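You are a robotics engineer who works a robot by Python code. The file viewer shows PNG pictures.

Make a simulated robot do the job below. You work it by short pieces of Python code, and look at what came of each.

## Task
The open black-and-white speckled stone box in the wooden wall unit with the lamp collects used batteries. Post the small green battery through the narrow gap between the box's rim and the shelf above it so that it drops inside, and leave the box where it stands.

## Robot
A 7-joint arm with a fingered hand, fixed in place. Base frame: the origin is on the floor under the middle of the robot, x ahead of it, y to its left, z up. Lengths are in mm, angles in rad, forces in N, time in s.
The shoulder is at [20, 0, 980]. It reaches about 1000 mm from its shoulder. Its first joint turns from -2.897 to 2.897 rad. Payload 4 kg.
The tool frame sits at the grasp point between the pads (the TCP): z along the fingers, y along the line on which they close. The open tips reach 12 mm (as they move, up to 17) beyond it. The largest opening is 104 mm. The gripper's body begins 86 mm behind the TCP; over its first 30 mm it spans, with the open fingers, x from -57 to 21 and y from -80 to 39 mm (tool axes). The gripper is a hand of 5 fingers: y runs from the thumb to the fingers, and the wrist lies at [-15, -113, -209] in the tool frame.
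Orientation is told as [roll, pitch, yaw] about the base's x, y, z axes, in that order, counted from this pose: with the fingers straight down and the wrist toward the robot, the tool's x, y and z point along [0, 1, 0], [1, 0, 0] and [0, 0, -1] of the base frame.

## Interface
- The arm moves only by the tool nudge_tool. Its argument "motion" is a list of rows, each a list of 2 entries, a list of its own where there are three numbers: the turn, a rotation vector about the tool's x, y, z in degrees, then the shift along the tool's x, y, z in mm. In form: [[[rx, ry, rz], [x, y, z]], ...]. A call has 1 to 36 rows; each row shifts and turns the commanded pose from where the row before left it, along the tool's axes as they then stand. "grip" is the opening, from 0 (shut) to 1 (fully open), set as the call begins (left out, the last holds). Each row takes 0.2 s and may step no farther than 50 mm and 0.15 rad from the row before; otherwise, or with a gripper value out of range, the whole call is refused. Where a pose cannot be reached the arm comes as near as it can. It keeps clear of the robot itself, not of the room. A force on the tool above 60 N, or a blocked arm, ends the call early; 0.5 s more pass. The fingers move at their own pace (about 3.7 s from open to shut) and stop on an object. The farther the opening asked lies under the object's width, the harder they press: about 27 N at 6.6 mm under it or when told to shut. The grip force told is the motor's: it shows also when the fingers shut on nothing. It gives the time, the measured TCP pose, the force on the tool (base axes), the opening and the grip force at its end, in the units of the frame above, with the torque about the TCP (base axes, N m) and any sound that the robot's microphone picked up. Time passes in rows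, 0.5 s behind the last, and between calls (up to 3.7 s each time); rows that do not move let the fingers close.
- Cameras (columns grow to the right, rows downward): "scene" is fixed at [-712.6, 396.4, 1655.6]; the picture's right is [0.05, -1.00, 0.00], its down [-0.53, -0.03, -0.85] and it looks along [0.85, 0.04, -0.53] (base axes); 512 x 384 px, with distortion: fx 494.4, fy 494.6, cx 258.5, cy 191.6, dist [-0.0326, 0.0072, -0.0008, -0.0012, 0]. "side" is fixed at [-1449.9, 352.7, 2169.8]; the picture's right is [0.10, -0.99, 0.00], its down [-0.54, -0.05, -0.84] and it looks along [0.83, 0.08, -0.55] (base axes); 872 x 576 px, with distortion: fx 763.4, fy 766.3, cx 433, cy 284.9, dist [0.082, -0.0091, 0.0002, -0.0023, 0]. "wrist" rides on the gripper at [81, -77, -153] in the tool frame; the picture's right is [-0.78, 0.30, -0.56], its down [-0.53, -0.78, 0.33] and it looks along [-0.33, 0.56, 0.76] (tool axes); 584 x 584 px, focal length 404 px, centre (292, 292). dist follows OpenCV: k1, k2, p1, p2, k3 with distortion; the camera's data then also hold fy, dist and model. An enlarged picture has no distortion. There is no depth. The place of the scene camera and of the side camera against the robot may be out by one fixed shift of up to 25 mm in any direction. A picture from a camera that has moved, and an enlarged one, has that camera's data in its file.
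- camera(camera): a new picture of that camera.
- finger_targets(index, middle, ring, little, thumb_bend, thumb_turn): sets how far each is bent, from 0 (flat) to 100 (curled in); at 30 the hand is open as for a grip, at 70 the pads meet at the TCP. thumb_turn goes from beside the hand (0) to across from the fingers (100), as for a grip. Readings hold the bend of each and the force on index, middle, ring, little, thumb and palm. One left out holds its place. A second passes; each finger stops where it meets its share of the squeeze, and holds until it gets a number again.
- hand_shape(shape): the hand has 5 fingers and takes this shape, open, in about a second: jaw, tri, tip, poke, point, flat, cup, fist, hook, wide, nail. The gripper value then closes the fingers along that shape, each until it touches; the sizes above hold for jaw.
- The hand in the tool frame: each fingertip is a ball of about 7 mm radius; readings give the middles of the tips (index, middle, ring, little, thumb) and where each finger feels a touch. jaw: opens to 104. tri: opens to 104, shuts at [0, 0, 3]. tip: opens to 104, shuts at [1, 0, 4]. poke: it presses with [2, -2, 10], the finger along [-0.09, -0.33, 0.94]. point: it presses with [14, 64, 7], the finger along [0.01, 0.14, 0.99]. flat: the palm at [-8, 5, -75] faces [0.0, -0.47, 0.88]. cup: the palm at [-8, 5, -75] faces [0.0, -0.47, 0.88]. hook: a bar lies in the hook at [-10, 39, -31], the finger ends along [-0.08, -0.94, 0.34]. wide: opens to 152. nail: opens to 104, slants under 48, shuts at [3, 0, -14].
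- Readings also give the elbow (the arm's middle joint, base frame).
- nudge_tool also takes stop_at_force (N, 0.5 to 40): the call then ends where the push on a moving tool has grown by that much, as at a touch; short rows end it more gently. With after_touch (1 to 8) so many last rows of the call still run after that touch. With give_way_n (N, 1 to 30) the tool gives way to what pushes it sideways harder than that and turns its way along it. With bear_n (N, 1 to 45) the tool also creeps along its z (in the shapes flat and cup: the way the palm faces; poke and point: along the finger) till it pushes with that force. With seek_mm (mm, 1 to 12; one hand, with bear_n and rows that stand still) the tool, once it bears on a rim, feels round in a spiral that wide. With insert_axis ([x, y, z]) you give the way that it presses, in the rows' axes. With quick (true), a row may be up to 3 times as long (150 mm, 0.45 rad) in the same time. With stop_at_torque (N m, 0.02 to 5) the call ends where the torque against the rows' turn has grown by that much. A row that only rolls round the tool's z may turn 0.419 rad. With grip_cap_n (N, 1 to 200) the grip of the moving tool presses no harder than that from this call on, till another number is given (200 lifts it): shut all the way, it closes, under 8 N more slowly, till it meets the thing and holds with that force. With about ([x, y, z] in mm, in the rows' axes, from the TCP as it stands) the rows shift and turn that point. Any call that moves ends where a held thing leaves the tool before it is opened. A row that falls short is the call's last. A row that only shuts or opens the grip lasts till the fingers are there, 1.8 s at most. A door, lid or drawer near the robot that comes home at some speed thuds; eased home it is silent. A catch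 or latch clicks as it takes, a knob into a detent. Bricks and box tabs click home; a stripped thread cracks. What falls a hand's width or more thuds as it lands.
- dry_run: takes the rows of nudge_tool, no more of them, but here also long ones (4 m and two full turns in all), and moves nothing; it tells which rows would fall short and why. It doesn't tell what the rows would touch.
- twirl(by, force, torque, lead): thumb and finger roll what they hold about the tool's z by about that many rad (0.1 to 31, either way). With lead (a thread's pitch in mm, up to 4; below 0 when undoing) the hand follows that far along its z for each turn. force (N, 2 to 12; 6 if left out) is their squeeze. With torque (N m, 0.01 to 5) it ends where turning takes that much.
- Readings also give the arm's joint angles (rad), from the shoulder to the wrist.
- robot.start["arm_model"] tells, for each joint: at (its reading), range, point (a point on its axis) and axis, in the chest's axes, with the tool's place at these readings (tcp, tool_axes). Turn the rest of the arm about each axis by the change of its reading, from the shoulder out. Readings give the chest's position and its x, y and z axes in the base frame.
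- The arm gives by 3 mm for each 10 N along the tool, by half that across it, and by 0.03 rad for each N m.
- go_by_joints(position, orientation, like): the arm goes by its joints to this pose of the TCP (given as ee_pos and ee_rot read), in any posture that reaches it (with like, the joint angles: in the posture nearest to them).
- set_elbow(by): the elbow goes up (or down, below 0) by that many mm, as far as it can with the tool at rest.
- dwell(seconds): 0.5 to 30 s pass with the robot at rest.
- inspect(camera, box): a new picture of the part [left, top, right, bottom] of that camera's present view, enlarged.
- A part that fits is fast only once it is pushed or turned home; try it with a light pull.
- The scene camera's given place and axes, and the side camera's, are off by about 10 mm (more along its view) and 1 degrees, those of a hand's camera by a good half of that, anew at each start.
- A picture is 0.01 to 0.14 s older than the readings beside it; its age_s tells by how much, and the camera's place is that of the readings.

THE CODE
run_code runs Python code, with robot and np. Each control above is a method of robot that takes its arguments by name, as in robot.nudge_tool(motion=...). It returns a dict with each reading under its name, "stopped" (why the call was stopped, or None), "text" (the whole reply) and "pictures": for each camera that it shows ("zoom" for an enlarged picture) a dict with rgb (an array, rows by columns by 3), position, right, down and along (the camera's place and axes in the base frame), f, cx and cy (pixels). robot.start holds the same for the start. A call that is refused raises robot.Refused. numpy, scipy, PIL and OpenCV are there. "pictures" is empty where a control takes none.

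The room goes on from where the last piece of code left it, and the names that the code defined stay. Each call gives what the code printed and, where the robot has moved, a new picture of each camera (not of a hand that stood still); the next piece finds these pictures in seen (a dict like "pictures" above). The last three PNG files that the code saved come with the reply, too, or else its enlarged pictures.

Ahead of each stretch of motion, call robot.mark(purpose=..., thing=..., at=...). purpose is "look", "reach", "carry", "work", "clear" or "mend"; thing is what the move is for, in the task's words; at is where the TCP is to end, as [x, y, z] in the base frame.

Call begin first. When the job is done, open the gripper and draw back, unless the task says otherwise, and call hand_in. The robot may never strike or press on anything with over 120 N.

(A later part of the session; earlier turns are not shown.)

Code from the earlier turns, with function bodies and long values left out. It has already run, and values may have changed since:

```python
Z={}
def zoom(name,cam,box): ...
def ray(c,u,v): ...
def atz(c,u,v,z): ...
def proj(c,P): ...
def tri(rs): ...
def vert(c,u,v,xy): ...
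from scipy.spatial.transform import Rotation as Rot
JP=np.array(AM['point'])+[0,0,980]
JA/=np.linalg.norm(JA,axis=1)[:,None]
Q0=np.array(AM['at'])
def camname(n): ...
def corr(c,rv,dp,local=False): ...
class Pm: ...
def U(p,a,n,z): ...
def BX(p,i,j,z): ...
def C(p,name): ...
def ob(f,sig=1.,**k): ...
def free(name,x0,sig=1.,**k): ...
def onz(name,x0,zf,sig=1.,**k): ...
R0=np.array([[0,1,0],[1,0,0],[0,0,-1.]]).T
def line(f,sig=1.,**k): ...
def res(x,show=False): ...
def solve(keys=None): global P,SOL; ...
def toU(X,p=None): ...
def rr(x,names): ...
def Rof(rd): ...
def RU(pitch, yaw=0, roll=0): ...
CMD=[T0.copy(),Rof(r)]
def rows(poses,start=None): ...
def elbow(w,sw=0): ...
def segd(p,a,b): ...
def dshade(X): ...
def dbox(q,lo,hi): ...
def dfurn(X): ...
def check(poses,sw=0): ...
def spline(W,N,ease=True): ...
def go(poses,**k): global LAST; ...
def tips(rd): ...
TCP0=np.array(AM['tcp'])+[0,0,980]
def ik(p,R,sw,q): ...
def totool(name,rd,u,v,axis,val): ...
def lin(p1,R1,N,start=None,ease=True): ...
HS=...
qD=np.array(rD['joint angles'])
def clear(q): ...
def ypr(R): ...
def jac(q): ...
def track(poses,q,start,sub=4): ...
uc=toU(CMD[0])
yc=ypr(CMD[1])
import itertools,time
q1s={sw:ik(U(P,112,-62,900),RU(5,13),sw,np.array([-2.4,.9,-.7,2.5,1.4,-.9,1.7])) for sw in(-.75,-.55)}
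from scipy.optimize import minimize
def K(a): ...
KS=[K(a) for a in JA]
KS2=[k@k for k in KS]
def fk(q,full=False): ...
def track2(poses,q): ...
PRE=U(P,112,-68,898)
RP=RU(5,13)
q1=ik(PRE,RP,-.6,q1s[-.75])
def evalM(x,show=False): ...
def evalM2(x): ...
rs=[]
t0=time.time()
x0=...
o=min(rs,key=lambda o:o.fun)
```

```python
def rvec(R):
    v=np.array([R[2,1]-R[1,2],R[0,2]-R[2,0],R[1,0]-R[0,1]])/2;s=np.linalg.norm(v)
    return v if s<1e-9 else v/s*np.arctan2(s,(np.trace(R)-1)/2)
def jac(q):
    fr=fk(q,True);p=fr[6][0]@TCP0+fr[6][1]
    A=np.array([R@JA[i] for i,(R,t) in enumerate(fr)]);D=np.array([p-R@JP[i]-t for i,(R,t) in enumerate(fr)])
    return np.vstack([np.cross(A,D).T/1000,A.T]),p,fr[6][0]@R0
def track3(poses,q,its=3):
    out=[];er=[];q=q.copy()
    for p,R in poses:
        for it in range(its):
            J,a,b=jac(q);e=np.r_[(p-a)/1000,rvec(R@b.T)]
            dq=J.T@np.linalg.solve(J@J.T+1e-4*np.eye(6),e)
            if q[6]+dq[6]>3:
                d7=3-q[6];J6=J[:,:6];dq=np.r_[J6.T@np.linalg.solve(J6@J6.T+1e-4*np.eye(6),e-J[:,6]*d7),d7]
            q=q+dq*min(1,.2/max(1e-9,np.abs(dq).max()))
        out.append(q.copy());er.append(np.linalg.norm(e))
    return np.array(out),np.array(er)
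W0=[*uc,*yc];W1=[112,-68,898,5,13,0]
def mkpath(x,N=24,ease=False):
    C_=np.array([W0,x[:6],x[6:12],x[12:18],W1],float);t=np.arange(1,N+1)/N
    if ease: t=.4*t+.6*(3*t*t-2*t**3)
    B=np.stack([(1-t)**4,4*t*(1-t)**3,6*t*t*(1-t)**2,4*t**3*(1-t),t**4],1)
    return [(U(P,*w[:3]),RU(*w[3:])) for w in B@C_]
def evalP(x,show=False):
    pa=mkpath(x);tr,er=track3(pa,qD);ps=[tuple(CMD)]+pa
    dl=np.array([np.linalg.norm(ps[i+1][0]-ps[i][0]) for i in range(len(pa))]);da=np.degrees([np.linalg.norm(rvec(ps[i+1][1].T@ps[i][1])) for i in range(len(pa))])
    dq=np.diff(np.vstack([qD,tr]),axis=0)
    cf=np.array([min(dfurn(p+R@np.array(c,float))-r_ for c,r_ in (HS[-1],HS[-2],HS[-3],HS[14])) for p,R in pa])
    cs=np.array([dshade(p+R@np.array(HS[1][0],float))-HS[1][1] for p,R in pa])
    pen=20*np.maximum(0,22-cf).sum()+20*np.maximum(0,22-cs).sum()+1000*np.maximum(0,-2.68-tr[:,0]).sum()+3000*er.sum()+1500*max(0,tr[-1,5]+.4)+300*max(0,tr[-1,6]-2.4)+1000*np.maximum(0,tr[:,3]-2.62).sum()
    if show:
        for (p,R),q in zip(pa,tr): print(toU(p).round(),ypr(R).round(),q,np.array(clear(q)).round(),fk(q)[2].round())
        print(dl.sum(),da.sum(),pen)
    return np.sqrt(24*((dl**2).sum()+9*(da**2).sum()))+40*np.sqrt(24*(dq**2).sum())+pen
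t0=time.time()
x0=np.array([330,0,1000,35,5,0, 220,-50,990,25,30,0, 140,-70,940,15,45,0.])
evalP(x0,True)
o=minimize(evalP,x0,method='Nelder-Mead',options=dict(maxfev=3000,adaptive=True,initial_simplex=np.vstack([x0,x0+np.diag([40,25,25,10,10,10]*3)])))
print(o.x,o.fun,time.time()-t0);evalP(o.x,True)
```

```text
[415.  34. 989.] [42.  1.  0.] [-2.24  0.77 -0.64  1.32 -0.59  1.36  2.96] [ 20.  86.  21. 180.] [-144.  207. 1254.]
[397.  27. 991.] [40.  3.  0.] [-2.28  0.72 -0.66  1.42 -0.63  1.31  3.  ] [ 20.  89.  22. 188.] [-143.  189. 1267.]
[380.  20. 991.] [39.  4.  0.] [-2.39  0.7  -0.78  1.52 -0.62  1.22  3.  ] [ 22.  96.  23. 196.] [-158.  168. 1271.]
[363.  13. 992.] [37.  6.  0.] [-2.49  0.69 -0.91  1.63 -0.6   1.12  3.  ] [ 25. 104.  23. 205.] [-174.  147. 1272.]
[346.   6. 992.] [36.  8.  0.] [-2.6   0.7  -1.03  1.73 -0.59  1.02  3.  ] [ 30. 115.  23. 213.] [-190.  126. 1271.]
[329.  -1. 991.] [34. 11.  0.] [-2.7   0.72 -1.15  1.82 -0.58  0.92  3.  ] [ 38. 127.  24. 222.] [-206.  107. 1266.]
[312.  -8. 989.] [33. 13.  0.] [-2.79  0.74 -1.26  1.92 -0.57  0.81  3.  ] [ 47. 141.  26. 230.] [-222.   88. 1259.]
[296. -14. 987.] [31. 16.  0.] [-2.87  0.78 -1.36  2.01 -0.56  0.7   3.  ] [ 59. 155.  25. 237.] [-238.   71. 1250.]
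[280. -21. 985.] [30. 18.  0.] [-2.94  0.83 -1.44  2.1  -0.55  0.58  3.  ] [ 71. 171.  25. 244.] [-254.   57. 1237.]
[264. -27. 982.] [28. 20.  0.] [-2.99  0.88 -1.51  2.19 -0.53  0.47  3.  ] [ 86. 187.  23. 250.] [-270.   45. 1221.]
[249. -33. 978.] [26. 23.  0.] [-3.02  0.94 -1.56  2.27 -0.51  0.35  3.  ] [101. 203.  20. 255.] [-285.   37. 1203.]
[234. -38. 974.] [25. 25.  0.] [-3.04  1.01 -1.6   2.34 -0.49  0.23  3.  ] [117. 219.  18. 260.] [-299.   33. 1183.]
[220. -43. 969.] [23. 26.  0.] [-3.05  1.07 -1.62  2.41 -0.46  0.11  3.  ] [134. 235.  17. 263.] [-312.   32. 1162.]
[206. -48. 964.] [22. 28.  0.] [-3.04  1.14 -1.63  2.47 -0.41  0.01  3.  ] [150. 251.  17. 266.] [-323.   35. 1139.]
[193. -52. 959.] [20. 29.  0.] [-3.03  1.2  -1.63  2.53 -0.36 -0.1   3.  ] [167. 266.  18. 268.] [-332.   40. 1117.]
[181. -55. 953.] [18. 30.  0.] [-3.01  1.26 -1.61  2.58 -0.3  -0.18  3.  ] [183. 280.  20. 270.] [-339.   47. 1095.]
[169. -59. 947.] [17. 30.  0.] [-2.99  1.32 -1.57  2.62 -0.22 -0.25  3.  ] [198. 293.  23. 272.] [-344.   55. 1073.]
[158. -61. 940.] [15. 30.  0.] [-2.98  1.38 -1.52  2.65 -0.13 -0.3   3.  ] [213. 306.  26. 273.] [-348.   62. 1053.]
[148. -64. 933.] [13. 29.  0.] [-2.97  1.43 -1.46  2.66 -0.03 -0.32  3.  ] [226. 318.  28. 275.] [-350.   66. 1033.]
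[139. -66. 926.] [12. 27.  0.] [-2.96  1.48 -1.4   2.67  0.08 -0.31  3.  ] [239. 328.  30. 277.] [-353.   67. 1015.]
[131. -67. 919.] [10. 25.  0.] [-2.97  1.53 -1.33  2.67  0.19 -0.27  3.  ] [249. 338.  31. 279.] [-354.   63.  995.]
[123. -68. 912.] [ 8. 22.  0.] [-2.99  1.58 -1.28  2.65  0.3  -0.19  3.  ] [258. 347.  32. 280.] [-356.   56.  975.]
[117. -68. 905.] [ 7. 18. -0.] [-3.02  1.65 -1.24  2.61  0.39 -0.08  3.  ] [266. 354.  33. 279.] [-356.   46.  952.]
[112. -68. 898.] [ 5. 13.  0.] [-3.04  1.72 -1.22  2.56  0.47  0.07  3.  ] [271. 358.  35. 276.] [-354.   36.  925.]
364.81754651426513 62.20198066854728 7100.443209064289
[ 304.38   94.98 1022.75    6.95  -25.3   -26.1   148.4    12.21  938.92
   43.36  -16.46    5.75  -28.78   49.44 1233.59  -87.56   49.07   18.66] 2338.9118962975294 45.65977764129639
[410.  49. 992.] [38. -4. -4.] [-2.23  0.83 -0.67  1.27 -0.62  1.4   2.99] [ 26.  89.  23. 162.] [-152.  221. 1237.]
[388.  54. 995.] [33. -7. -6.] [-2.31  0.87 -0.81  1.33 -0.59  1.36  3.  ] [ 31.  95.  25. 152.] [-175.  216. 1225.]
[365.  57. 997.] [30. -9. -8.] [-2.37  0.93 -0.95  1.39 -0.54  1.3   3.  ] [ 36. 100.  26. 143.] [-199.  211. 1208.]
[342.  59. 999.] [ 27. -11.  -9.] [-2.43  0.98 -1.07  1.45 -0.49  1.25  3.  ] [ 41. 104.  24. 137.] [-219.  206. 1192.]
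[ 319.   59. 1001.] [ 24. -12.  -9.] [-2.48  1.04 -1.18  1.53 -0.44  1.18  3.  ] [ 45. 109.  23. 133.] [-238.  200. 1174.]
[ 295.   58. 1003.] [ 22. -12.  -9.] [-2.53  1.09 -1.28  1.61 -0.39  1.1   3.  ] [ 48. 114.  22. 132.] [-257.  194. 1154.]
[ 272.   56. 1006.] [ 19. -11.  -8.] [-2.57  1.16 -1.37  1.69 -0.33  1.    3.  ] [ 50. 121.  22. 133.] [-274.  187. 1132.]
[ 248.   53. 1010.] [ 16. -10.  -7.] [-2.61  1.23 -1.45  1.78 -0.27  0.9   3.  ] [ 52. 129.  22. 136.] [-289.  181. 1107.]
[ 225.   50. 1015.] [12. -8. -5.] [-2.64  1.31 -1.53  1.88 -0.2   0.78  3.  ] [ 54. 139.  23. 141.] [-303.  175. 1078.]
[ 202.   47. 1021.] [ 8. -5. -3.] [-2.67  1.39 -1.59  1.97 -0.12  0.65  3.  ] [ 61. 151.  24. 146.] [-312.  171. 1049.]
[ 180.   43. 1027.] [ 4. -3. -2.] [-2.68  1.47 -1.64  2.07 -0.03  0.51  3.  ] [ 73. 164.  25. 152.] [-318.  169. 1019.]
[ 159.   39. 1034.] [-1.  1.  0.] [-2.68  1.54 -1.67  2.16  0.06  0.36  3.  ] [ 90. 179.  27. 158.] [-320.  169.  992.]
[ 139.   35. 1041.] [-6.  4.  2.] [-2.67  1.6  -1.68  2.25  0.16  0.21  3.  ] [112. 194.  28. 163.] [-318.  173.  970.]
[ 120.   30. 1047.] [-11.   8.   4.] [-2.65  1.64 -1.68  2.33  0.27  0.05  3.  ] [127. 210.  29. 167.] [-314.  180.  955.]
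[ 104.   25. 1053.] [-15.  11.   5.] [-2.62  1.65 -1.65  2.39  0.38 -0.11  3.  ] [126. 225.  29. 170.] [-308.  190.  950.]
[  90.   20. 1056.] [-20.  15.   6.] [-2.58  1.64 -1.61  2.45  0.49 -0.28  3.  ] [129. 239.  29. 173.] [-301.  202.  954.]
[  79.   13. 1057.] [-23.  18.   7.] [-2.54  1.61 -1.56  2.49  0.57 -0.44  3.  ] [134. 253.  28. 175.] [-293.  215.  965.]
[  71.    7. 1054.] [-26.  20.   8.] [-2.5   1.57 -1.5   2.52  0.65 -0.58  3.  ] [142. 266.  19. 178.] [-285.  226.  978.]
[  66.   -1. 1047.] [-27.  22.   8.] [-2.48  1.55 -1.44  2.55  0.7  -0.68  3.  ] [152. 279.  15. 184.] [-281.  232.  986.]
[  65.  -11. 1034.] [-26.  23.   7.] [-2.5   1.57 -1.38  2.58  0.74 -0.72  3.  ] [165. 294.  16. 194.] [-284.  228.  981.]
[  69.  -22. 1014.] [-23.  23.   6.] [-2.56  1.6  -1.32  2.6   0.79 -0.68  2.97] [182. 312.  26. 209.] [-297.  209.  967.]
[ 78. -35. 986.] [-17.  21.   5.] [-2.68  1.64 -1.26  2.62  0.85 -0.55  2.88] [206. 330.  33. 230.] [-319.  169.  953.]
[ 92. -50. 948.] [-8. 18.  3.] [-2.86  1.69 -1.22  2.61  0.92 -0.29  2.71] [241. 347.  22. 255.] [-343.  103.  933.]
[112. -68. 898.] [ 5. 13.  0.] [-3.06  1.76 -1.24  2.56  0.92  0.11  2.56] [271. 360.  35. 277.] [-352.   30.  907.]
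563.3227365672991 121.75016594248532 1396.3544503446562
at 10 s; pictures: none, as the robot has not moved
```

```python
KEY=[HS[i] for i in(1,2,10,13,14,16,17,18)]
def cfast(p,R):
    hs=[(p+R@np.array(c,float),r_) for c,r_ in KEY]
    return min(dfurn(c)-r_ for c,r_ in hs[2:]),min(dshade(c)-r_ for c,r_ in hs[:1])
def eval3(x,show=False):
    pm_=U(P,*x[:3]);Rm=RU(*x[3:6]);l1=lin(pm_,Rm,7,ease=False);tr,er=track3(l1,qD);qm=tr[-1]
    qT=x[6:]/100
    qs=[qm+(qT-qm)*t for t in np.linspace(0,1,9)[1:]];l2=[fk(q)[:2] for q in qs]
    l3=lin(PRE,RP,4,start=l2[-1],ease=False);t3,e3=track3(l3,qT)
    ps=[tuple(CMD)]+l1+l2+l3;Q=np.vstack([qD,tr,qs,t3])
    L=sum(np.linalg.norm(ps[i+1][0]-ps[i][0]) for i in range(len(ps)-1));A=np.degrees(sum(np.linalg.norm(rvec(ps[i+1][1].T@ps[i][1])) for i in range(len(ps)-1)))
    c1=np.array([cfast(*p) for p in l1]);c2=np.array([cfast(*p) for p in l1[-1:]+l2]);c3=np.array([cfast(*p) for p in l3])
    sink=min(l1[-1][0][2],l2[-1][0][2])-min(p[0][2] for p in l2)
    pen=20*np.maximum(0,20-c1).sum()+20*np.maximum(0,42-c2).sum()+20*np.maximum(0,25-c3).sum()+1000*np.maximum(0,-2.68-Q[:,0]).sum()+3000*(er.sum()+e3.sum())+1500*max(0,Q[-1,5]+.65)+1500*max(0,qT[5]+.5)+1000*np.maximum(0,Q[:,3]-2.6).sum()+10*max(0,sink-30)
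    if show:
        for q in Q:
            p,R,e=fk(q);print(toU(p).round(),ypr(R).round(),q,np.array(clear(q)).round(),e.round())
        print(L,A,pen,sink)
    return L+2*A+40*np.linalg.norm(np.diff(Q,axis=0),axis=1).sum()+pen
rs=[];t0=time.time()
for m in ([330,0,1030,15,-15,-10],[300,-20,1020,30,0,-20]):
    x0=np.r_[m,q1*100]
    o=minimize(eval3,x0,method='Nelder-Mead',options=dict(maxfev=2200,adaptive=True,initial_simplex=np.vstack([x0,x0+np.diag([40,25,25,10,10,10]+[10]*7)])))
    print(o.x,o.fun,time.time()-t0);rs.append(o)
for o in rs: eval3(o.x,True)
```

```text
[ 408.     21.19 1013.43   28.06   12.65    0.88 -261.53   71.33  -95.28
  249.15  144.16  -52.91  155.38] 1975.39532597334 22.99984574317932
[ 394.31  -61.08 1000.51   40.6     7.86   13.24 -249.29   83.12  -78.61
  228.49  164.04  -64.68  141.73] 1155.5209723022529 47.471181869506836
[430.  41. 988.] [43.  0. -0.] [-2.2   0.81 -0.62  1.22 -0.56  1.42  2.92] [ 23.  84.  20. 172.] [-143.  223. 1241.]
[428.  39. 991.] [41.  2.  0.] [-2.23  0.79 -0.63  1.28 -0.59  1.37  2.95] [ 23.  89.  23. 179.] [-146.  213. 1248.]
[425.  36. 995.] [39.  4.  1.] [-2.27  0.76 -0.65  1.33 -0.63  1.32  2.99] [ 25.  94.  26. 185.] [-149.  202. 1254.]
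[421.  33. 999.] [37.  6.  1.] [-2.34  0.77 -0.74  1.39 -0.61  1.25  3.  ] [ 27. 101.  29. 191.] [-163.  189. 1254.]
[ 418.   30. 1002.] [34.  8.  1.] [-2.42  0.78 -0.85  1.44 -0.58  1.18  3.  ] [ 29. 108.  32. 197.] [-181.  176. 1250.]
[ 415.   27. 1006.] [32.  9.  1.] [-2.5   0.8  -0.95  1.49 -0.56  1.11  3.  ] [ 32. 116.  36. 203.] [-198.  163. 1245.]
[ 411.   24. 1010.] [30. 11.  1.] [-2.57  0.83 -1.05  1.55 -0.53  1.04  3.  ] [ 35. 123.  39. 208.] [-215.  151. 1237.]
[ 408.   21. 1013.] [28. 13.  1.] [-2.63  0.86 -1.13  1.59 -0.5   0.97  3.  ] [ 39. 131.  42. 214.] [-231.  140. 1228.]
[407.   4. 937.] [39. 24. 12.] [-2.63  0.84 -1.11  1.71 -0.26  0.78  2.82] [ 66. 134.  -9. 199.] [-227.  138. 1233.]
[409. -18. 883.] [42. 38. 25.] [-2.63  0.82 -1.09  1.82 -0.02  0.59  2.64] [102. 145.  35. 189.] [-223.  136. 1239.]
[408. -36. 851.] [40. 48. 36.] [-2.63  0.8  -1.06  1.93  0.22  0.4   2.46] [132. 160.  57. 185.] [-218.  135. 1244.]
[397. -44. 836.] [34. 52. 41.] [-2.62  0.79 -1.04  2.04  0.47  0.22  2.28] [152. 179.  50. 187.] [-214.  133. 1249.]
[369. -44. 834.] [28. 50. 40.] [-2.62  0.77 -1.02  2.16  0.71  0.03  2.1 ] [166. 200.  51. 193.] [-209.  131. 1253.]
[322. -41. 839.] [23. 44. 36.] [-2.62  0.75 -1.    2.27  0.95 -0.16  1.92] [179. 223.  57. 205.] [-205.  129. 1258.]
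[254. -42. 849.] [20. 34. 29.] [-2.62  0.73 -0.98  2.38  1.2  -0.34  1.73] [197. 244.  68. 220.] [-200.  127. 1263.]
[171. -55. 864.] [18. 21. 20.] [-2.62  0.71 -0.95  2.49  1.44 -0.53  1.55] [222. 266.  57. 238.] [-195.  125. 1267.]
[156. -58. 872.] [15. 19. 15.] [-2.64  0.78 -0.94  2.51  1.46 -0.6   1.58] [234. 280.  49. 245.] [-213.  129. 1251.]
[142. -61. 881.] [12. 16. 10.] [-2.65  0.85 -0.93  2.53  1.49 -0.66  1.62] [246. 293.  42. 252.] [-231.  135. 1232.]
[127. -65. 889.] [ 9. 15.  5.] [-2.65  0.92 -0.91  2.55  1.51 -0.72  1.66] [258. 306.  37. 257.] [-248.  143. 1209.]
[112. -68. 898.] [ 5. 13. -0.] [-2.65  1.01 -0.88  2.56  1.54 -0.78  1.7 ] [271. 318.  35. 261.] [-263.  152. 1182.]
532.8743001473912 123.02878201636517 1020.2999044780134 29.895097917011753
[430.  41. 988.] [43.  0. -0.] [-2.2   0.81 -0.62  1.22 -0.56  1.42  2.92] [ 23.  84.  20. 172.] [-143.  223. 1241.]
[426.  27. 989.] [43.  1.  2.] [-2.23  0.78 -0.62  1.27 -0.55  1.4   2.96] [ 22.  90.  21. 185.] [-144.  210. 1251.]
[421.  12. 991.] [42.  3.  4.] [-2.27  0.74 -0.63  1.33 -0.55  1.39  3.  ] [ 23.  96.  23. 198.] [-144.  196. 1261.]
[416.  -2. 993.] [42.  4.  6.] [-2.35  0.72 -0.71  1.38 -0.5   1.36  3.  ] [ 26. 105.  25. 212.] [-157.  179. 1265.]
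[410. -17. 995.] [42.  5.  8.] [-2.44  0.72 -0.8   1.43 -0.45  1.33  3.  ] [ 29. 114.  28. 226.] [-170.  162. 1267.]
[405. -32. 997.] [41.  6. 10.] [-2.52  0.71 -0.89  1.48 -0.4   1.31  3.  ] [ 34. 125.  30. 239.] [-181.  145. 1268.]
[400. -46. 999.] [41.  7. 11.] [-2.6   0.71 -0.97  1.53 -0.35  1.28  3.  ] [ 41. 135.  34. 253.] [-192.  127. 1269.]
[ 394.  -61. 1001.] [41.  8. 13.] [-2.68  0.71 -1.05  1.57 -0.31  1.27  3.  ] [ 50. 147.  42. 267.] [-201.  110. 1269.]
[424. -76. 922.] [49. 29. 29.] [-2.66  0.72 -1.02  1.66 -0.07  1.03  2.8 ] [ 75. 147.  42. 241.] [-202.  117. 1265.]
[452. -91. 868.] [49. 49. 46.] [-2.63  0.74 -0.98  1.75  0.18  0.79  2.6 ] [116. 154.  91. 220.] [-203.  124. 1261.]
[470. -95. 836.] [41. 60. 55.] [-2.61  0.75 -0.95  1.84  0.42  0.55  2.41] [149. 167.  77. 204.] [-204.  132. 1257.]
[471. -84. 823.] [33. 61. 55.] [-2.59  0.77 -0.92  1.93  0.67  0.31  2.21] [170. 184.  62. 195.] [-205.  139. 1253.]
[448. -62. 820.] [25. 56. 50.] [-2.56  0.78 -0.88  2.02  0.91  0.07  2.01] [183. 204.  46. 191.] [-205.  147. 1249.]
[398. -36. 824.] [20. 47. 41.] [-2.54  0.8  -0.85  2.11  1.15 -0.17  1.81] [191. 220.  42. 193.] [-205.  154. 1245.]
[322. -20. 834.] [17. 34. 30.] [-2.52  0.82 -0.82  2.2   1.4  -0.41  1.62] [201. 237.  46. 199.] [-204.  162. 1240.]
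[228. -22. 850.] [14. 19. 16.] [-2.49  0.83 -0.79  2.28  1.64 -0.65  1.42] [216. 250.  63. 209.] [-204.  170. 1236.]
[199. -34. 862.] [12. 17. 12.] [-2.53  0.85 -0.81  2.36  1.61 -0.7   1.48] [227. 265.  51. 223.] [-214.  163. 1231.]
[170. -45. 874.] [10. 16.  8.] [-2.57  0.87 -0.83  2.43  1.58 -0.75  1.54] [240. 280.  39. 236.] [-225.  159. 1224.]
[141. -57. 886.] [ 8. 14.  4.] [-2.59  0.91 -0.84  2.5   1.55 -0.8   1.61] [254. 296.  33. 248.] [-236.  158. 1213.]
[112. -68. 898.] [ 5. 13. -0.] [-2.6   0.96 -0.84  2.56  1.53 -0.84  1.69] [271. 310.  35. 259.] [-247.  161. 1197.]
708.3030728461326 131.2221572085172 0.29112559580331576 29.97992237069832
at 10 s; pictures: none, as the robot has not moved
```

```python
def cem(f,x0,s0,it=28,n=48,seed=0):
    g=np.random.default_rng(seed);m=x0.copy();Cv=np.diag(np.array(s0,float)**2);best=(f(x0),x0);mu=n//4;w=np.log(mu+.5)-np.log(np.arange(1,mu+1));w/=w.sum()
    for i in range(it):
        X=g.multivariate_normal(m,Cv,n);F=np.array([f(x) for x in X]);k=np.argsort(F)[:mu]
        if F[k[0]]<best[0]: best=(F[k[0]],X[k[0]])
        D=X[k]-m;Cv=.7*Cv+.3*(D.T*w)@D;m=w@X[k]
    return best
rs2=[];t0=time.time()
for m in ([200,-20,1010,15,-15,-25],[230,-40,1010,30,0,-55]):
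    b=cem(eval3,np.r_[m,q1*100],[35,25,20,12,12,14]+[8,10,10,8,20,15,20],it=50);print(b,time.time()-t0);rs2.append(b)
for b in rs2: eval3(b[1],True)
```

```text
(np.float64(977.4416540080273), array([ 401.51,  -72.1 ,  992.82,   43.22,   24.66,   21.94, -240.15,
         32.59,  -94.73,  256.59,  102.15,  -51.9 ,  148.56])) 26.420915842056274
(np.float64(949.1185419915065), array([ 409.81,  -70.33,  993.55,   42.05,   26.72,   21.29, -255.98,
         53.52, -108.54,  258.78,   90.89,  -50.9 ,  168.6 ])) 50.14248180389404
[430.  41. 988.] [43.  0. -0.] [-2.2   0.81 -0.62  1.22 -0.56  1.42  2.92] [ 23.  84.  20. 172.] [-143.  223. 1241.]
[427.  25. 988.] [43.  4.  3.] [-2.24  0.76 -0.61  1.3  -0.55  1.37  2.95] [ 20.  88.  20. 189.] [-142.  205. 1256.]
[423.   9. 989.] [44.  7.  6.] [-2.27  0.7  -0.61  1.37 -0.56  1.33  2.98] [ 20.  94.  20. 205.] [-138.  187. 1271.]
[419.  -7. 990.] [44. 11.  9.] [-2.32  0.65 -0.63  1.44 -0.55  1.29  3.  ] [ 23. 101.  21. 221.] [-136.  168. 1283.]
[414. -23. 990.] [44. 14. 13.] [-2.4   0.61 -0.7   1.51 -0.52  1.24  3.  ] [ 27. 110.  22. 237.] [-140.  147. 1291.]
[410. -40. 991.] [44. 18. 16.] [-2.48  0.58 -0.77  1.58 -0.48  1.19  3.  ] [ 32. 121.  23. 253.] [-144.  127. 1299.]
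[406. -56. 992.] [44. 21. 19.] [-2.57  0.54 -0.84  1.64 -0.45  1.15  3.  ] [ 39. 132.  31. 268.] [-145.  106. 1305.]
[402. -72. 993.] [43. 25. 22.] [-2.67  0.51 -0.92  1.7  -0.43  1.1   3.  ] [ 48. 144.  43. 283.] [-146.   85. 1311.]
[401. -82. 940.] [48. 41. 36.] [-2.63  0.49 -0.92  1.81 -0.25  0.9   2.81] [ 52. 129.  45. 257.] [-136.   87. 1316.]
[401. -91. 904.] [47. 56. 49.] [-2.6   0.47 -0.93  1.92 -0.06  0.7   2.62] [ 77. 124.  67. 236.] [-126.   88. 1320.]
[396. -93. 883.] [41. 64. 56.] [-2.57  0.44 -0.93  2.02  0.12  0.5   2.43] [100. 128.  82. 219.] [-117.   88. 1323.]
[381. -86. 874.] [35. 66. 56.] [-2.53  0.42 -0.93  2.13  0.3   0.29  2.24] [116. 141.  81. 208.] [-107.   88. 1327.]
[351. -72. 872.] [29. 62. 53.] [-2.5   0.4  -0.94  2.24  0.48  0.09  2.05] [128. 160.  70. 203.] [ -97.   88. 1331.]
[305. -57. 873.] [25. 55. 47.] [-2.47  0.37 -0.94  2.35  0.66 -0.11  1.86] [143. 184.  58. 204.] [ -88.   86. 1334.]
[240. -47. 876.] [23. 46. 38.] [-2.43  0.35 -0.94  2.46  0.84 -0.32  1.67] [165. 212.  48. 212.] [ -79.   84. 1337.]
[161. -49. 880.] [23. 34. 28.] [-2.4   0.33 -0.95  2.57  1.02 -0.52  1.49] [196. 238.  44. 225.] [ -70.   82. 1340.]
[149. -54. 884.] [20. 27. 20.] [-2.45  0.45 -0.91  2.59  1.12 -0.66  1.54] [214. 254.  39. 236.] [-106.  104. 1323.]
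[137. -58. 889.] [15. 22. 13.] [-2.48  0.59 -0.86  2.59  1.23 -0.77  1.6 ] [232. 267.  35. 245.] [-147.  129. 1296.]
[124. -63. 893.] [10. 17.  6.] [-2.5   0.74 -0.81  2.59  1.36 -0.86  1.65] [251. 280.  34. 252.] [-186.  153. 1261.]
[112. -68. 898.] [ 5. 13.  0.] [-2.51  0.89 -0.75  2.56  1.5  -0.95  1.69] [271. 293.  35. 256.] [-218.  175. 1220.]
530.6316095122642 128.78948838694072 3.271558963975901 7.743398609518408
[430.  41. 988.] [43.  0. -0.] [-2.2   0.81 -0.62  1.22 -0.56  1.42  2.92] [ 23.  84.  20. 172.] [-143.  223. 1241.]
[429.  26. 988.] [43.  4.  3.] [-2.24  0.76 -0.61  1.3  -0.56  1.37  2.95] [ 21.  89.  20. 189.] [-142.  205. 1256.]
[425.  10. 989.] [43.  8.  6.] [-2.28  0.7  -0.61  1.38 -0.56  1.32  2.98] [ 22.  95.  21. 206.] [-139.  186. 1271.]
[422.  -6. 990.] [43. 12.  9.] [-2.32  0.65 -0.62  1.45 -0.57  1.28  3.  ] [ 25. 103.  22. 222.] [-136.  167. 1283.]
[419. -22. 991.] [43. 16. 12.] [-2.4   0.61 -0.7   1.52 -0.53  1.22  3.  ] [ 29. 113.  22. 238.] [-141.  147. 1291.]
[416. -38. 992.] [43. 19. 15.] [-2.49  0.58 -0.77  1.58 -0.5   1.17  3.  ] [ 35. 124.  24. 254.] [-144.  126. 1299.]
[413. -54. 993.] [43. 23. 18.] [-2.58  0.54 -0.84  1.65 -0.48  1.12  3.  ] [ 43. 135.  31. 269.] [-146.  105. 1305.]
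[410. -70. 994.] [42. 27. 21.] [-2.67  0.51 -0.92  1.71 -0.45  1.07  3.  ] [ 52. 148.  43. 284.] [-147.   84. 1311.]
[406. -80. 937.] [47. 40. 32.] [-2.66  0.52 -0.94  1.82 -0.28  0.87  2.84] [ 61. 139.  42. 257.] [-146.   87. 1310.]
[399. -88. 896.] [47. 52. 42.] [-2.64  0.52 -0.96  1.93 -0.11  0.67  2.67] [ 87. 139.  68. 236.] [-146.   90. 1310.]
[388. -90. 869.] [43. 59. 48.] [-2.63  0.52 -0.98  2.04  0.06  0.48  2.51] [113. 147.  89. 220.] [-145.   93. 1309.]
[368. -85. 855.] [38. 61. 49.] [-2.62  0.52 -1.    2.15  0.23  0.28  2.34] [132. 162.  84. 210.] [-145.   95. 1309.]
[337. -73. 849.] [33. 58. 46.] [-2.6   0.53 -1.02  2.26  0.4   0.08  2.18] [147. 181.  75. 206.] [-144.   98. 1308.]
[290. -60. 852.] [29. 51. 40.] [-2.59  0.53 -1.04  2.37  0.57 -0.11  2.01] [161. 205.  73. 209.] [-143.  101. 1308.]
[229. -50. 861.] [25. 43. 31.] [-2.57  0.53 -1.06  2.48  0.74 -0.31  1.85] [180. 230.  63. 218.] [-143.  104. 1307.]
[155. -51. 877.] [23. 31. 20.] [-2.56  0.54 -1.09  2.59  0.91 -0.51  1.69] [207. 255.  46. 232.] [-142.  107. 1307.]
[144. -55. 882.] [19. 26. 14.] [-2.61  0.67 -1.06  2.6   1.06 -0.58  1.71] [223. 272.  40. 243.] [-183.  119. 1279.]
[133. -59. 888.] [15. 21.  9.] [-2.65  0.8  -1.01  2.6   1.22 -0.63  1.73] [239. 290.  36. 252.] [-220.  129. 1245.]
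[123. -64. 893.] [10. 17.  4.] [-2.67  0.93 -0.96  2.59  1.39 -0.68  1.72] [255. 307.  35. 258.] [-251.  138. 1208.]
[112. -68. 898.] [ 5. 13.  0.] [-2.67  1.04 -0.91  2.56  1.55 -0.74  1.7 ] [271. 322.  35. 262.] [-272.  147. 1173.]
539.5193898163166 115.4415190034046 0.659502510894108 28.056909091287253
at 10 s; pictures: none, as the robot has not moved
```

```python
pM=U(P,398,-80,994);RM=RU(43,25,20)
l1=lin(pM,RM,8)
print(robot.dry_run(motion=rows(l1))['text'])
tr,er=track3(l1,qD);print(tr[-1],np.array([clear(q) for q in tr]).min(0))
robot.mark(purpose='carry',thing='small green battery',at=[float(v) for v in pM])
rE=go(l1)
zoom('w_5','wrist',[180,270,360,450])
```

```text
every row is in reach
fingertips at the last pose, as now bent (base frame): [[-8.0, 509.0, 990.0], [-37.0, 468.0, 1029.0], [-51.0, 456.0, 1022.0], [-58.0, 447.0, 1018.0], [-28.0, 520.0, 996.0]]
[-2.72  0.5  -0.95  1.73 -0.45  1.1   3.  ] [ 21.4   86.52  19.73 181.31]
clock: 14.7
ee_pos: [-20.1, 510.1, 994.0]
ee_rot: [0.788, 0.249, -0.589]
ft_force: [-0.1, -0.3, 0.1]
moment: [-0.01, -0.02, -0.01]
opening: 8.2
finger_force: 5.4
shape: tip
bend: [66.0, 100.0, 100.0, 100.0, 66.0, 100.0]
finger forces: [4.7, 0.0, 0.0, 0.0, 4.5, 0.0]
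fingertips: [[1.5, 10.9, 3.7], [-8.8, -1.8, -57.9], [-25.1, -4.6, -64.4], [-36.9, -5.1, -70.3], [1.3, -12.6, 2.8]]
touch: [[0.6, 6.4, 4.6], -, -, -, [-0.3, -8.1, 4.4]]
joint angles: [-2.721, 1.696, -2.187, 1.728, 1.112, 1.543, 1.84]
elbow: [-323.6, 153.4, 930.8]
joints allow a turn about the tool's z of: [1.571, 0.0]
chest position: [1.1, 0.6, 979.6]
chest axes: [[1.0, 0.0, 0.0], [0.0, 1.0, 0.0], [0.0, 0.0, 1.0]]
unit frame [399.58 -82.72 994.  ] err [-3.03 -0.82  0.  ] [-0.26 -0.03 -0.05]
w_5 {'f': 1312.5, 'cx': 363.4, 'cy': 71.4} (584, 584, 3)
at 15 s; pictures: scene, wrist, side, 053_zoom.png
```

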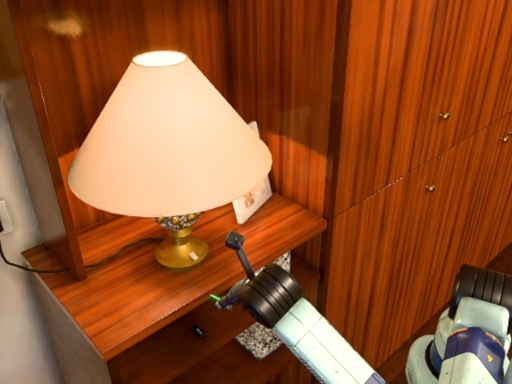

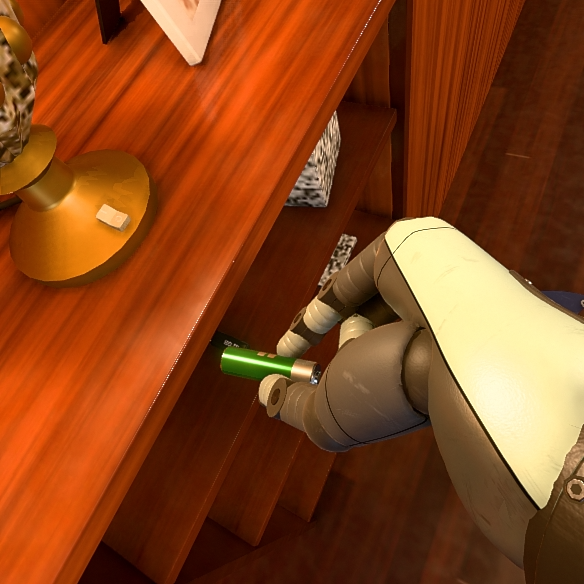

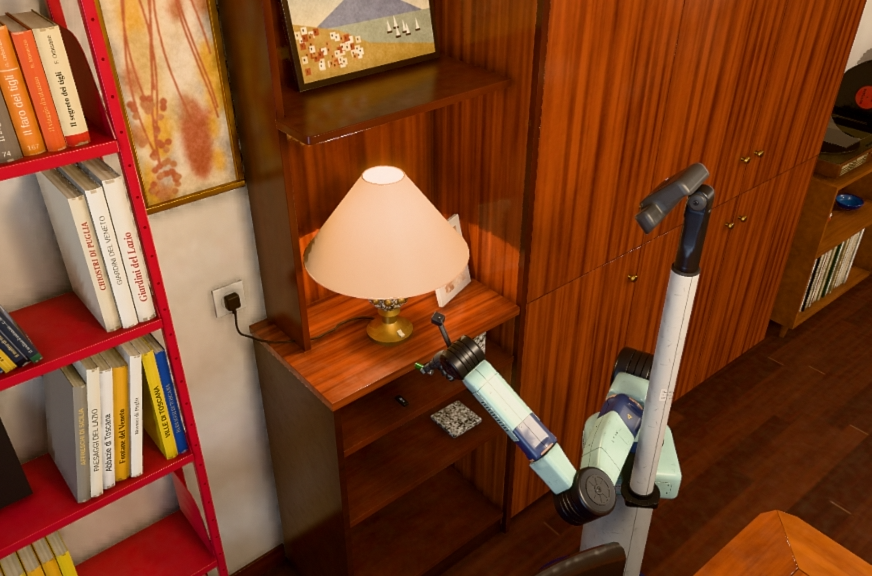

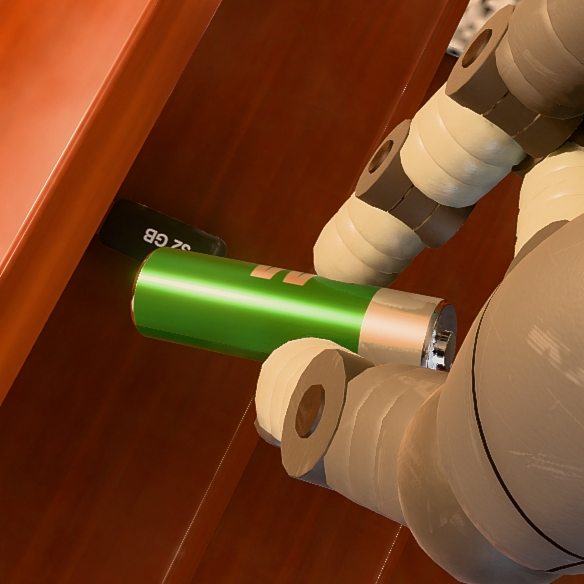

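```python
qE=np.array(rE['joint angles']);Z['w_5f']=seen['wrist']
zoom('w_5box','wrist',[260,80,420,240]);zoom('sd_E','side',[480,330,760,560])
print(fk(qE)[0],rE['ee_pos'])
l2=lin(PRE,RP,14);l3=lin(U(P,128,70,898),RP,6,start=(PRE,RP))
print(robot.dry_run(motion=rows(l2+l3))['text'])
for yaw in(13,25):
  for sw in(-1.0,-.8,-.6):
    qT=ik(PRE,RU(5,yaw),sw,q1);print(yaw,sw,qT)
    for t in np.linspace(0,1,9):
        q=qE+(qT-qE)*t;p,R,e=fk(q);print('    ',toU(p).round(),ypr(R).round(),np.array(clear(q)).round(),e.round())
```

```text
w_5box {'f': 1476.5, 'cx': 116.8, 'cy': 773.8} (584, 584, 3)
sd_E {'f': 1941.3, 'cx': -34.4, 'cy': -112.8} (577, 872, 3)
[-18.33 510.35 994.39] [-20.1, 510.1, 994.0]
would fall short: row 5, 6, 7, 8, 9, 10, 11, 12, 13, 14 (row 5: the arm would meet the robot's body; short by 3.0 mm and 0.0 rad; another posture of the arm reaches the last pose)
fingertips at the last pose, as now bent (base frame): [[292.0, 425.0, 899.0], [248.0, 379.0, 895.0], [241.0, 373.0, 879.0], [237.0, 368.0, 867.0], [271.0, 437.0, 899.0]]
13 -1.0 [-2.79  1.18 -1.01  2.56  1.61 -0.57  1.69]
     [398. -81. 994.] [43. 25. 20.] [ 59. 173.  52. 275.] [-324.  154.  932.]
     [378. -35. 976.] [38. 29. 24.] [ 34. 147.  10. 237.] [-327.  152.  957.]
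     [351.  -0. 953.] [32. 31. 25.] [ 45. 142.  -8. 205.] [-329.  149.  981.]
     [317.  20. 930.] [26. 30. 25.] [ 77. 158.  -9. 182.] [-330.  146. 1006.]
     [277.  26. 908.] [21. 27. 24.] [114. 188.   5. 175.] [-329.  142. 1030.]
     [233.  18. 890.] [16. 23. 20.] [154. 225.  22. 183.] [-326.  138. 1054.]
     [188.  -2. 881.] [12. 19. 15.] [196. 264.  32. 204.] [-322.  133. 1078.]
     [147. -32. 883.] [ 9. 15.  8.] [235. 303.  28. 233.] [-317.  128. 1101.]
     [112. -68. 898.] [ 5. 13. -0.] [271. 338.  35. 266.] [-310.  122. 1124.]
13 -0.8 [-2.66  1.02 -0.9   2.56  1.55 -0.76  1.7 ]
     [398. -81. 994.] [43. 25. 20.] [ 59. 173.  52. 275.] [-324.  154.  932.]
     [371. -25. 977.] [37. 29. 24.] [ 26. 137.  11. 231.] [-325.  158.  964.]
     [337.  15. 954.] [31. 30. 26.] [ 42. 130.  -8. 193.] [-324.  160.  996.]
     [298.  38. 929.] [25. 28. 26.] [ 77. 147.  -9. 167.] [-321.  161. 1028.]
     [254.  43. 905.] [20. 24. 24.] [115. 180.  -9. 158.] [-315.  162. 1059.]
     [211.  31. 886.] [16. 20. 20.] [157. 219.  17. 167.] [-306.  161. 1090.]
     [171.   6. 877.] [12. 17. 15.] [199. 259.  36. 192.] [-296.  158. 1120.]
     [137. -29. 880.] [ 9. 14.  8.] [238. 295.  30. 225.] [-283.  155. 1149.]
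     [112. -68. 898.] [ 5. 13. -0.] [271. 320.  35. 261.] [-268.  150. 1177.]
13 -0.6 [-2.5   0.88 -0.75  2.56  1.5  -0.95  1.69]
     [398. -81. 994.] [43. 25. 20.] [ 59. 173.  52. 275.] [-324.  154.  932.]
     [363. -14. 976.] [37. 28. 24.] [ 19. 127.  10. 221.] [-322.  165.  971.]
     [320.  32. 950.] [31. 28. 26.] [ 46. 118. -12. 176.] [-317.  173. 1009.]
     [274.  56. 920.] [25. 26. 26.] [ 85. 140. -15. 146.] [-308.  180. 1048.]
     [227.  59. 893.] [21. 22. 24.] [125. 177.  -8. 137.] [-295.  185. 1085.]
     [185.  42. 873.] [17. 18. 20.] [168. 218.  20. 151.] [-279.  186. 1122.]
     [150.  12. 866.] [13. 14. 14.] [208. 254.  47. 180.] [-261.  186. 1157.]
     [126. -27. 874.] [ 9. 12.  8.] [242. 278.  37. 217.] [-239.  182. 1190.]
     [112. -68. 898.] [ 5. 13. -0.] [271. 292.  35. 256.] [-216.  175. 1221.]
25 -1.0 [-2.66  1.19 -0.94  2.67  1.04 -0.77  2.23]
     [398. -81. 994.] [43. 25. 20.] [ 59. 173.  52. 275.] [-324.  154.  932.]
     [350. -24. 980.] [36. 23. 21.] [ 28. 140.  15. 229.] [-325.  158.  956.]
     [297.  15. 959.] [29. 19. 21.] [ 45. 137.  -8. 191.] [-325.  160.  980.]
     [243.  35. 936.] [24. 16. 20.] [ 81. 158. -12. 166.] [-323.  163. 1004.]
     [193.  37. 914.] [18. 13. 17.] [124. 194.  -7. 160.] [-319.  164. 1028.]
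     [153.  24. 898.] [14. 12. 13.] [170. 235.  15. 173.] [-315.  165. 1051.]
     [125.  -0. 890.] [10. 14.  9.] [214. 278.  21. 199.] [-309.  165. 1075.]
     [112. -32. 890.] [ 7. 18.  4.] [253. 316.  20. 233.] [-302.  165. 1098.]
     [112. -68. 898.] [ 5. 25. -0.] [286. 342.  37. 269.] [-293.  163. 1120.]
25 -0.8 [-2.53  1.04 -0.84  2.67  1.08 -0.94  2.11]
     [398. -81. 994.] [43. 25. 20.] [ 59. 173.  52. 275.] [-324.  154.  932.]
     [346. -15. 980.] [36. 23. 22.] [ 21. 131.  15. 222.] [-323.  164.  963.]
     [287.  29. 958.] [30. 20. 22.] [ 43. 125.  -8. 179.] [-319.  172.  995.]
     [228.  50. 931.] [24. 16. 20.] [ 82. 148. -11. 151.] [-312.  179. 1025.]
     [177.  50. 907.] [19. 13. 17.] [127. 187.  -7. 144.] [-303.  185. 1056.]
     [138.  34. 889.] [15. 12. 13.] [174. 231.  16. 159.] [-292.  189. 1086.]
     [113.   6. 881.] [11. 13.  9.] [218. 272.  31. 189.] [-279.  191. 1116.]
     [105. -29. 884.] [ 8. 18.  4.] [255. 299.  26. 226.] [-264.  191. 1144.]
     [112. -68. 898.] [ 5. 25. -0.] [286. 313.  37. 264.] [-248.  190. 1172.]
25 -0.6 [-2.36  0.91 -0.7   2.67  1.09 -1.11  2.  ]
     [398. -81. 994.] [43. 25. 20.] [ 59. 173.  52. 275.] [-324.  154.  932.]
     [338.  -5. 978.] [36. 23. 22.] [ 17. 122.  11. 213.] [-319.  171.  970.]
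     [271.  44. 951.] [30. 19. 22.] [ 48. 115. -11. 163.] [-310.  186. 1007.]
     [207.  66. 920.] [25. 15. 20.] [ 90. 143. -20. 131.] [-298.  198. 1045.]
     [154.  63. 892.] [21. 12. 17.] [137. 186. -12. 125.] [-282.  208. 1081.]
     [117.  42. 873.] [17. 11. 13.] [185. 231.  23. 144.] [-263.  214. 1117.]
     [ 98.  10. 866.] [13. 13.  8.] [226. 258.  46. 178.] [-241.  217. 1151.]
     [ 98. -27. 875.] [ 9. 17.  4.] [259. 271.  36. 218.] [-217.  216. 1184.]
     [112. -68. 898.] [ 5. 25. -0.] [286. 275.  37. 259.] [-192.  212. 1214.]
at 15 s; pictures: scene, wrist, side, 055_zoom.png, 056_zoom.png
```

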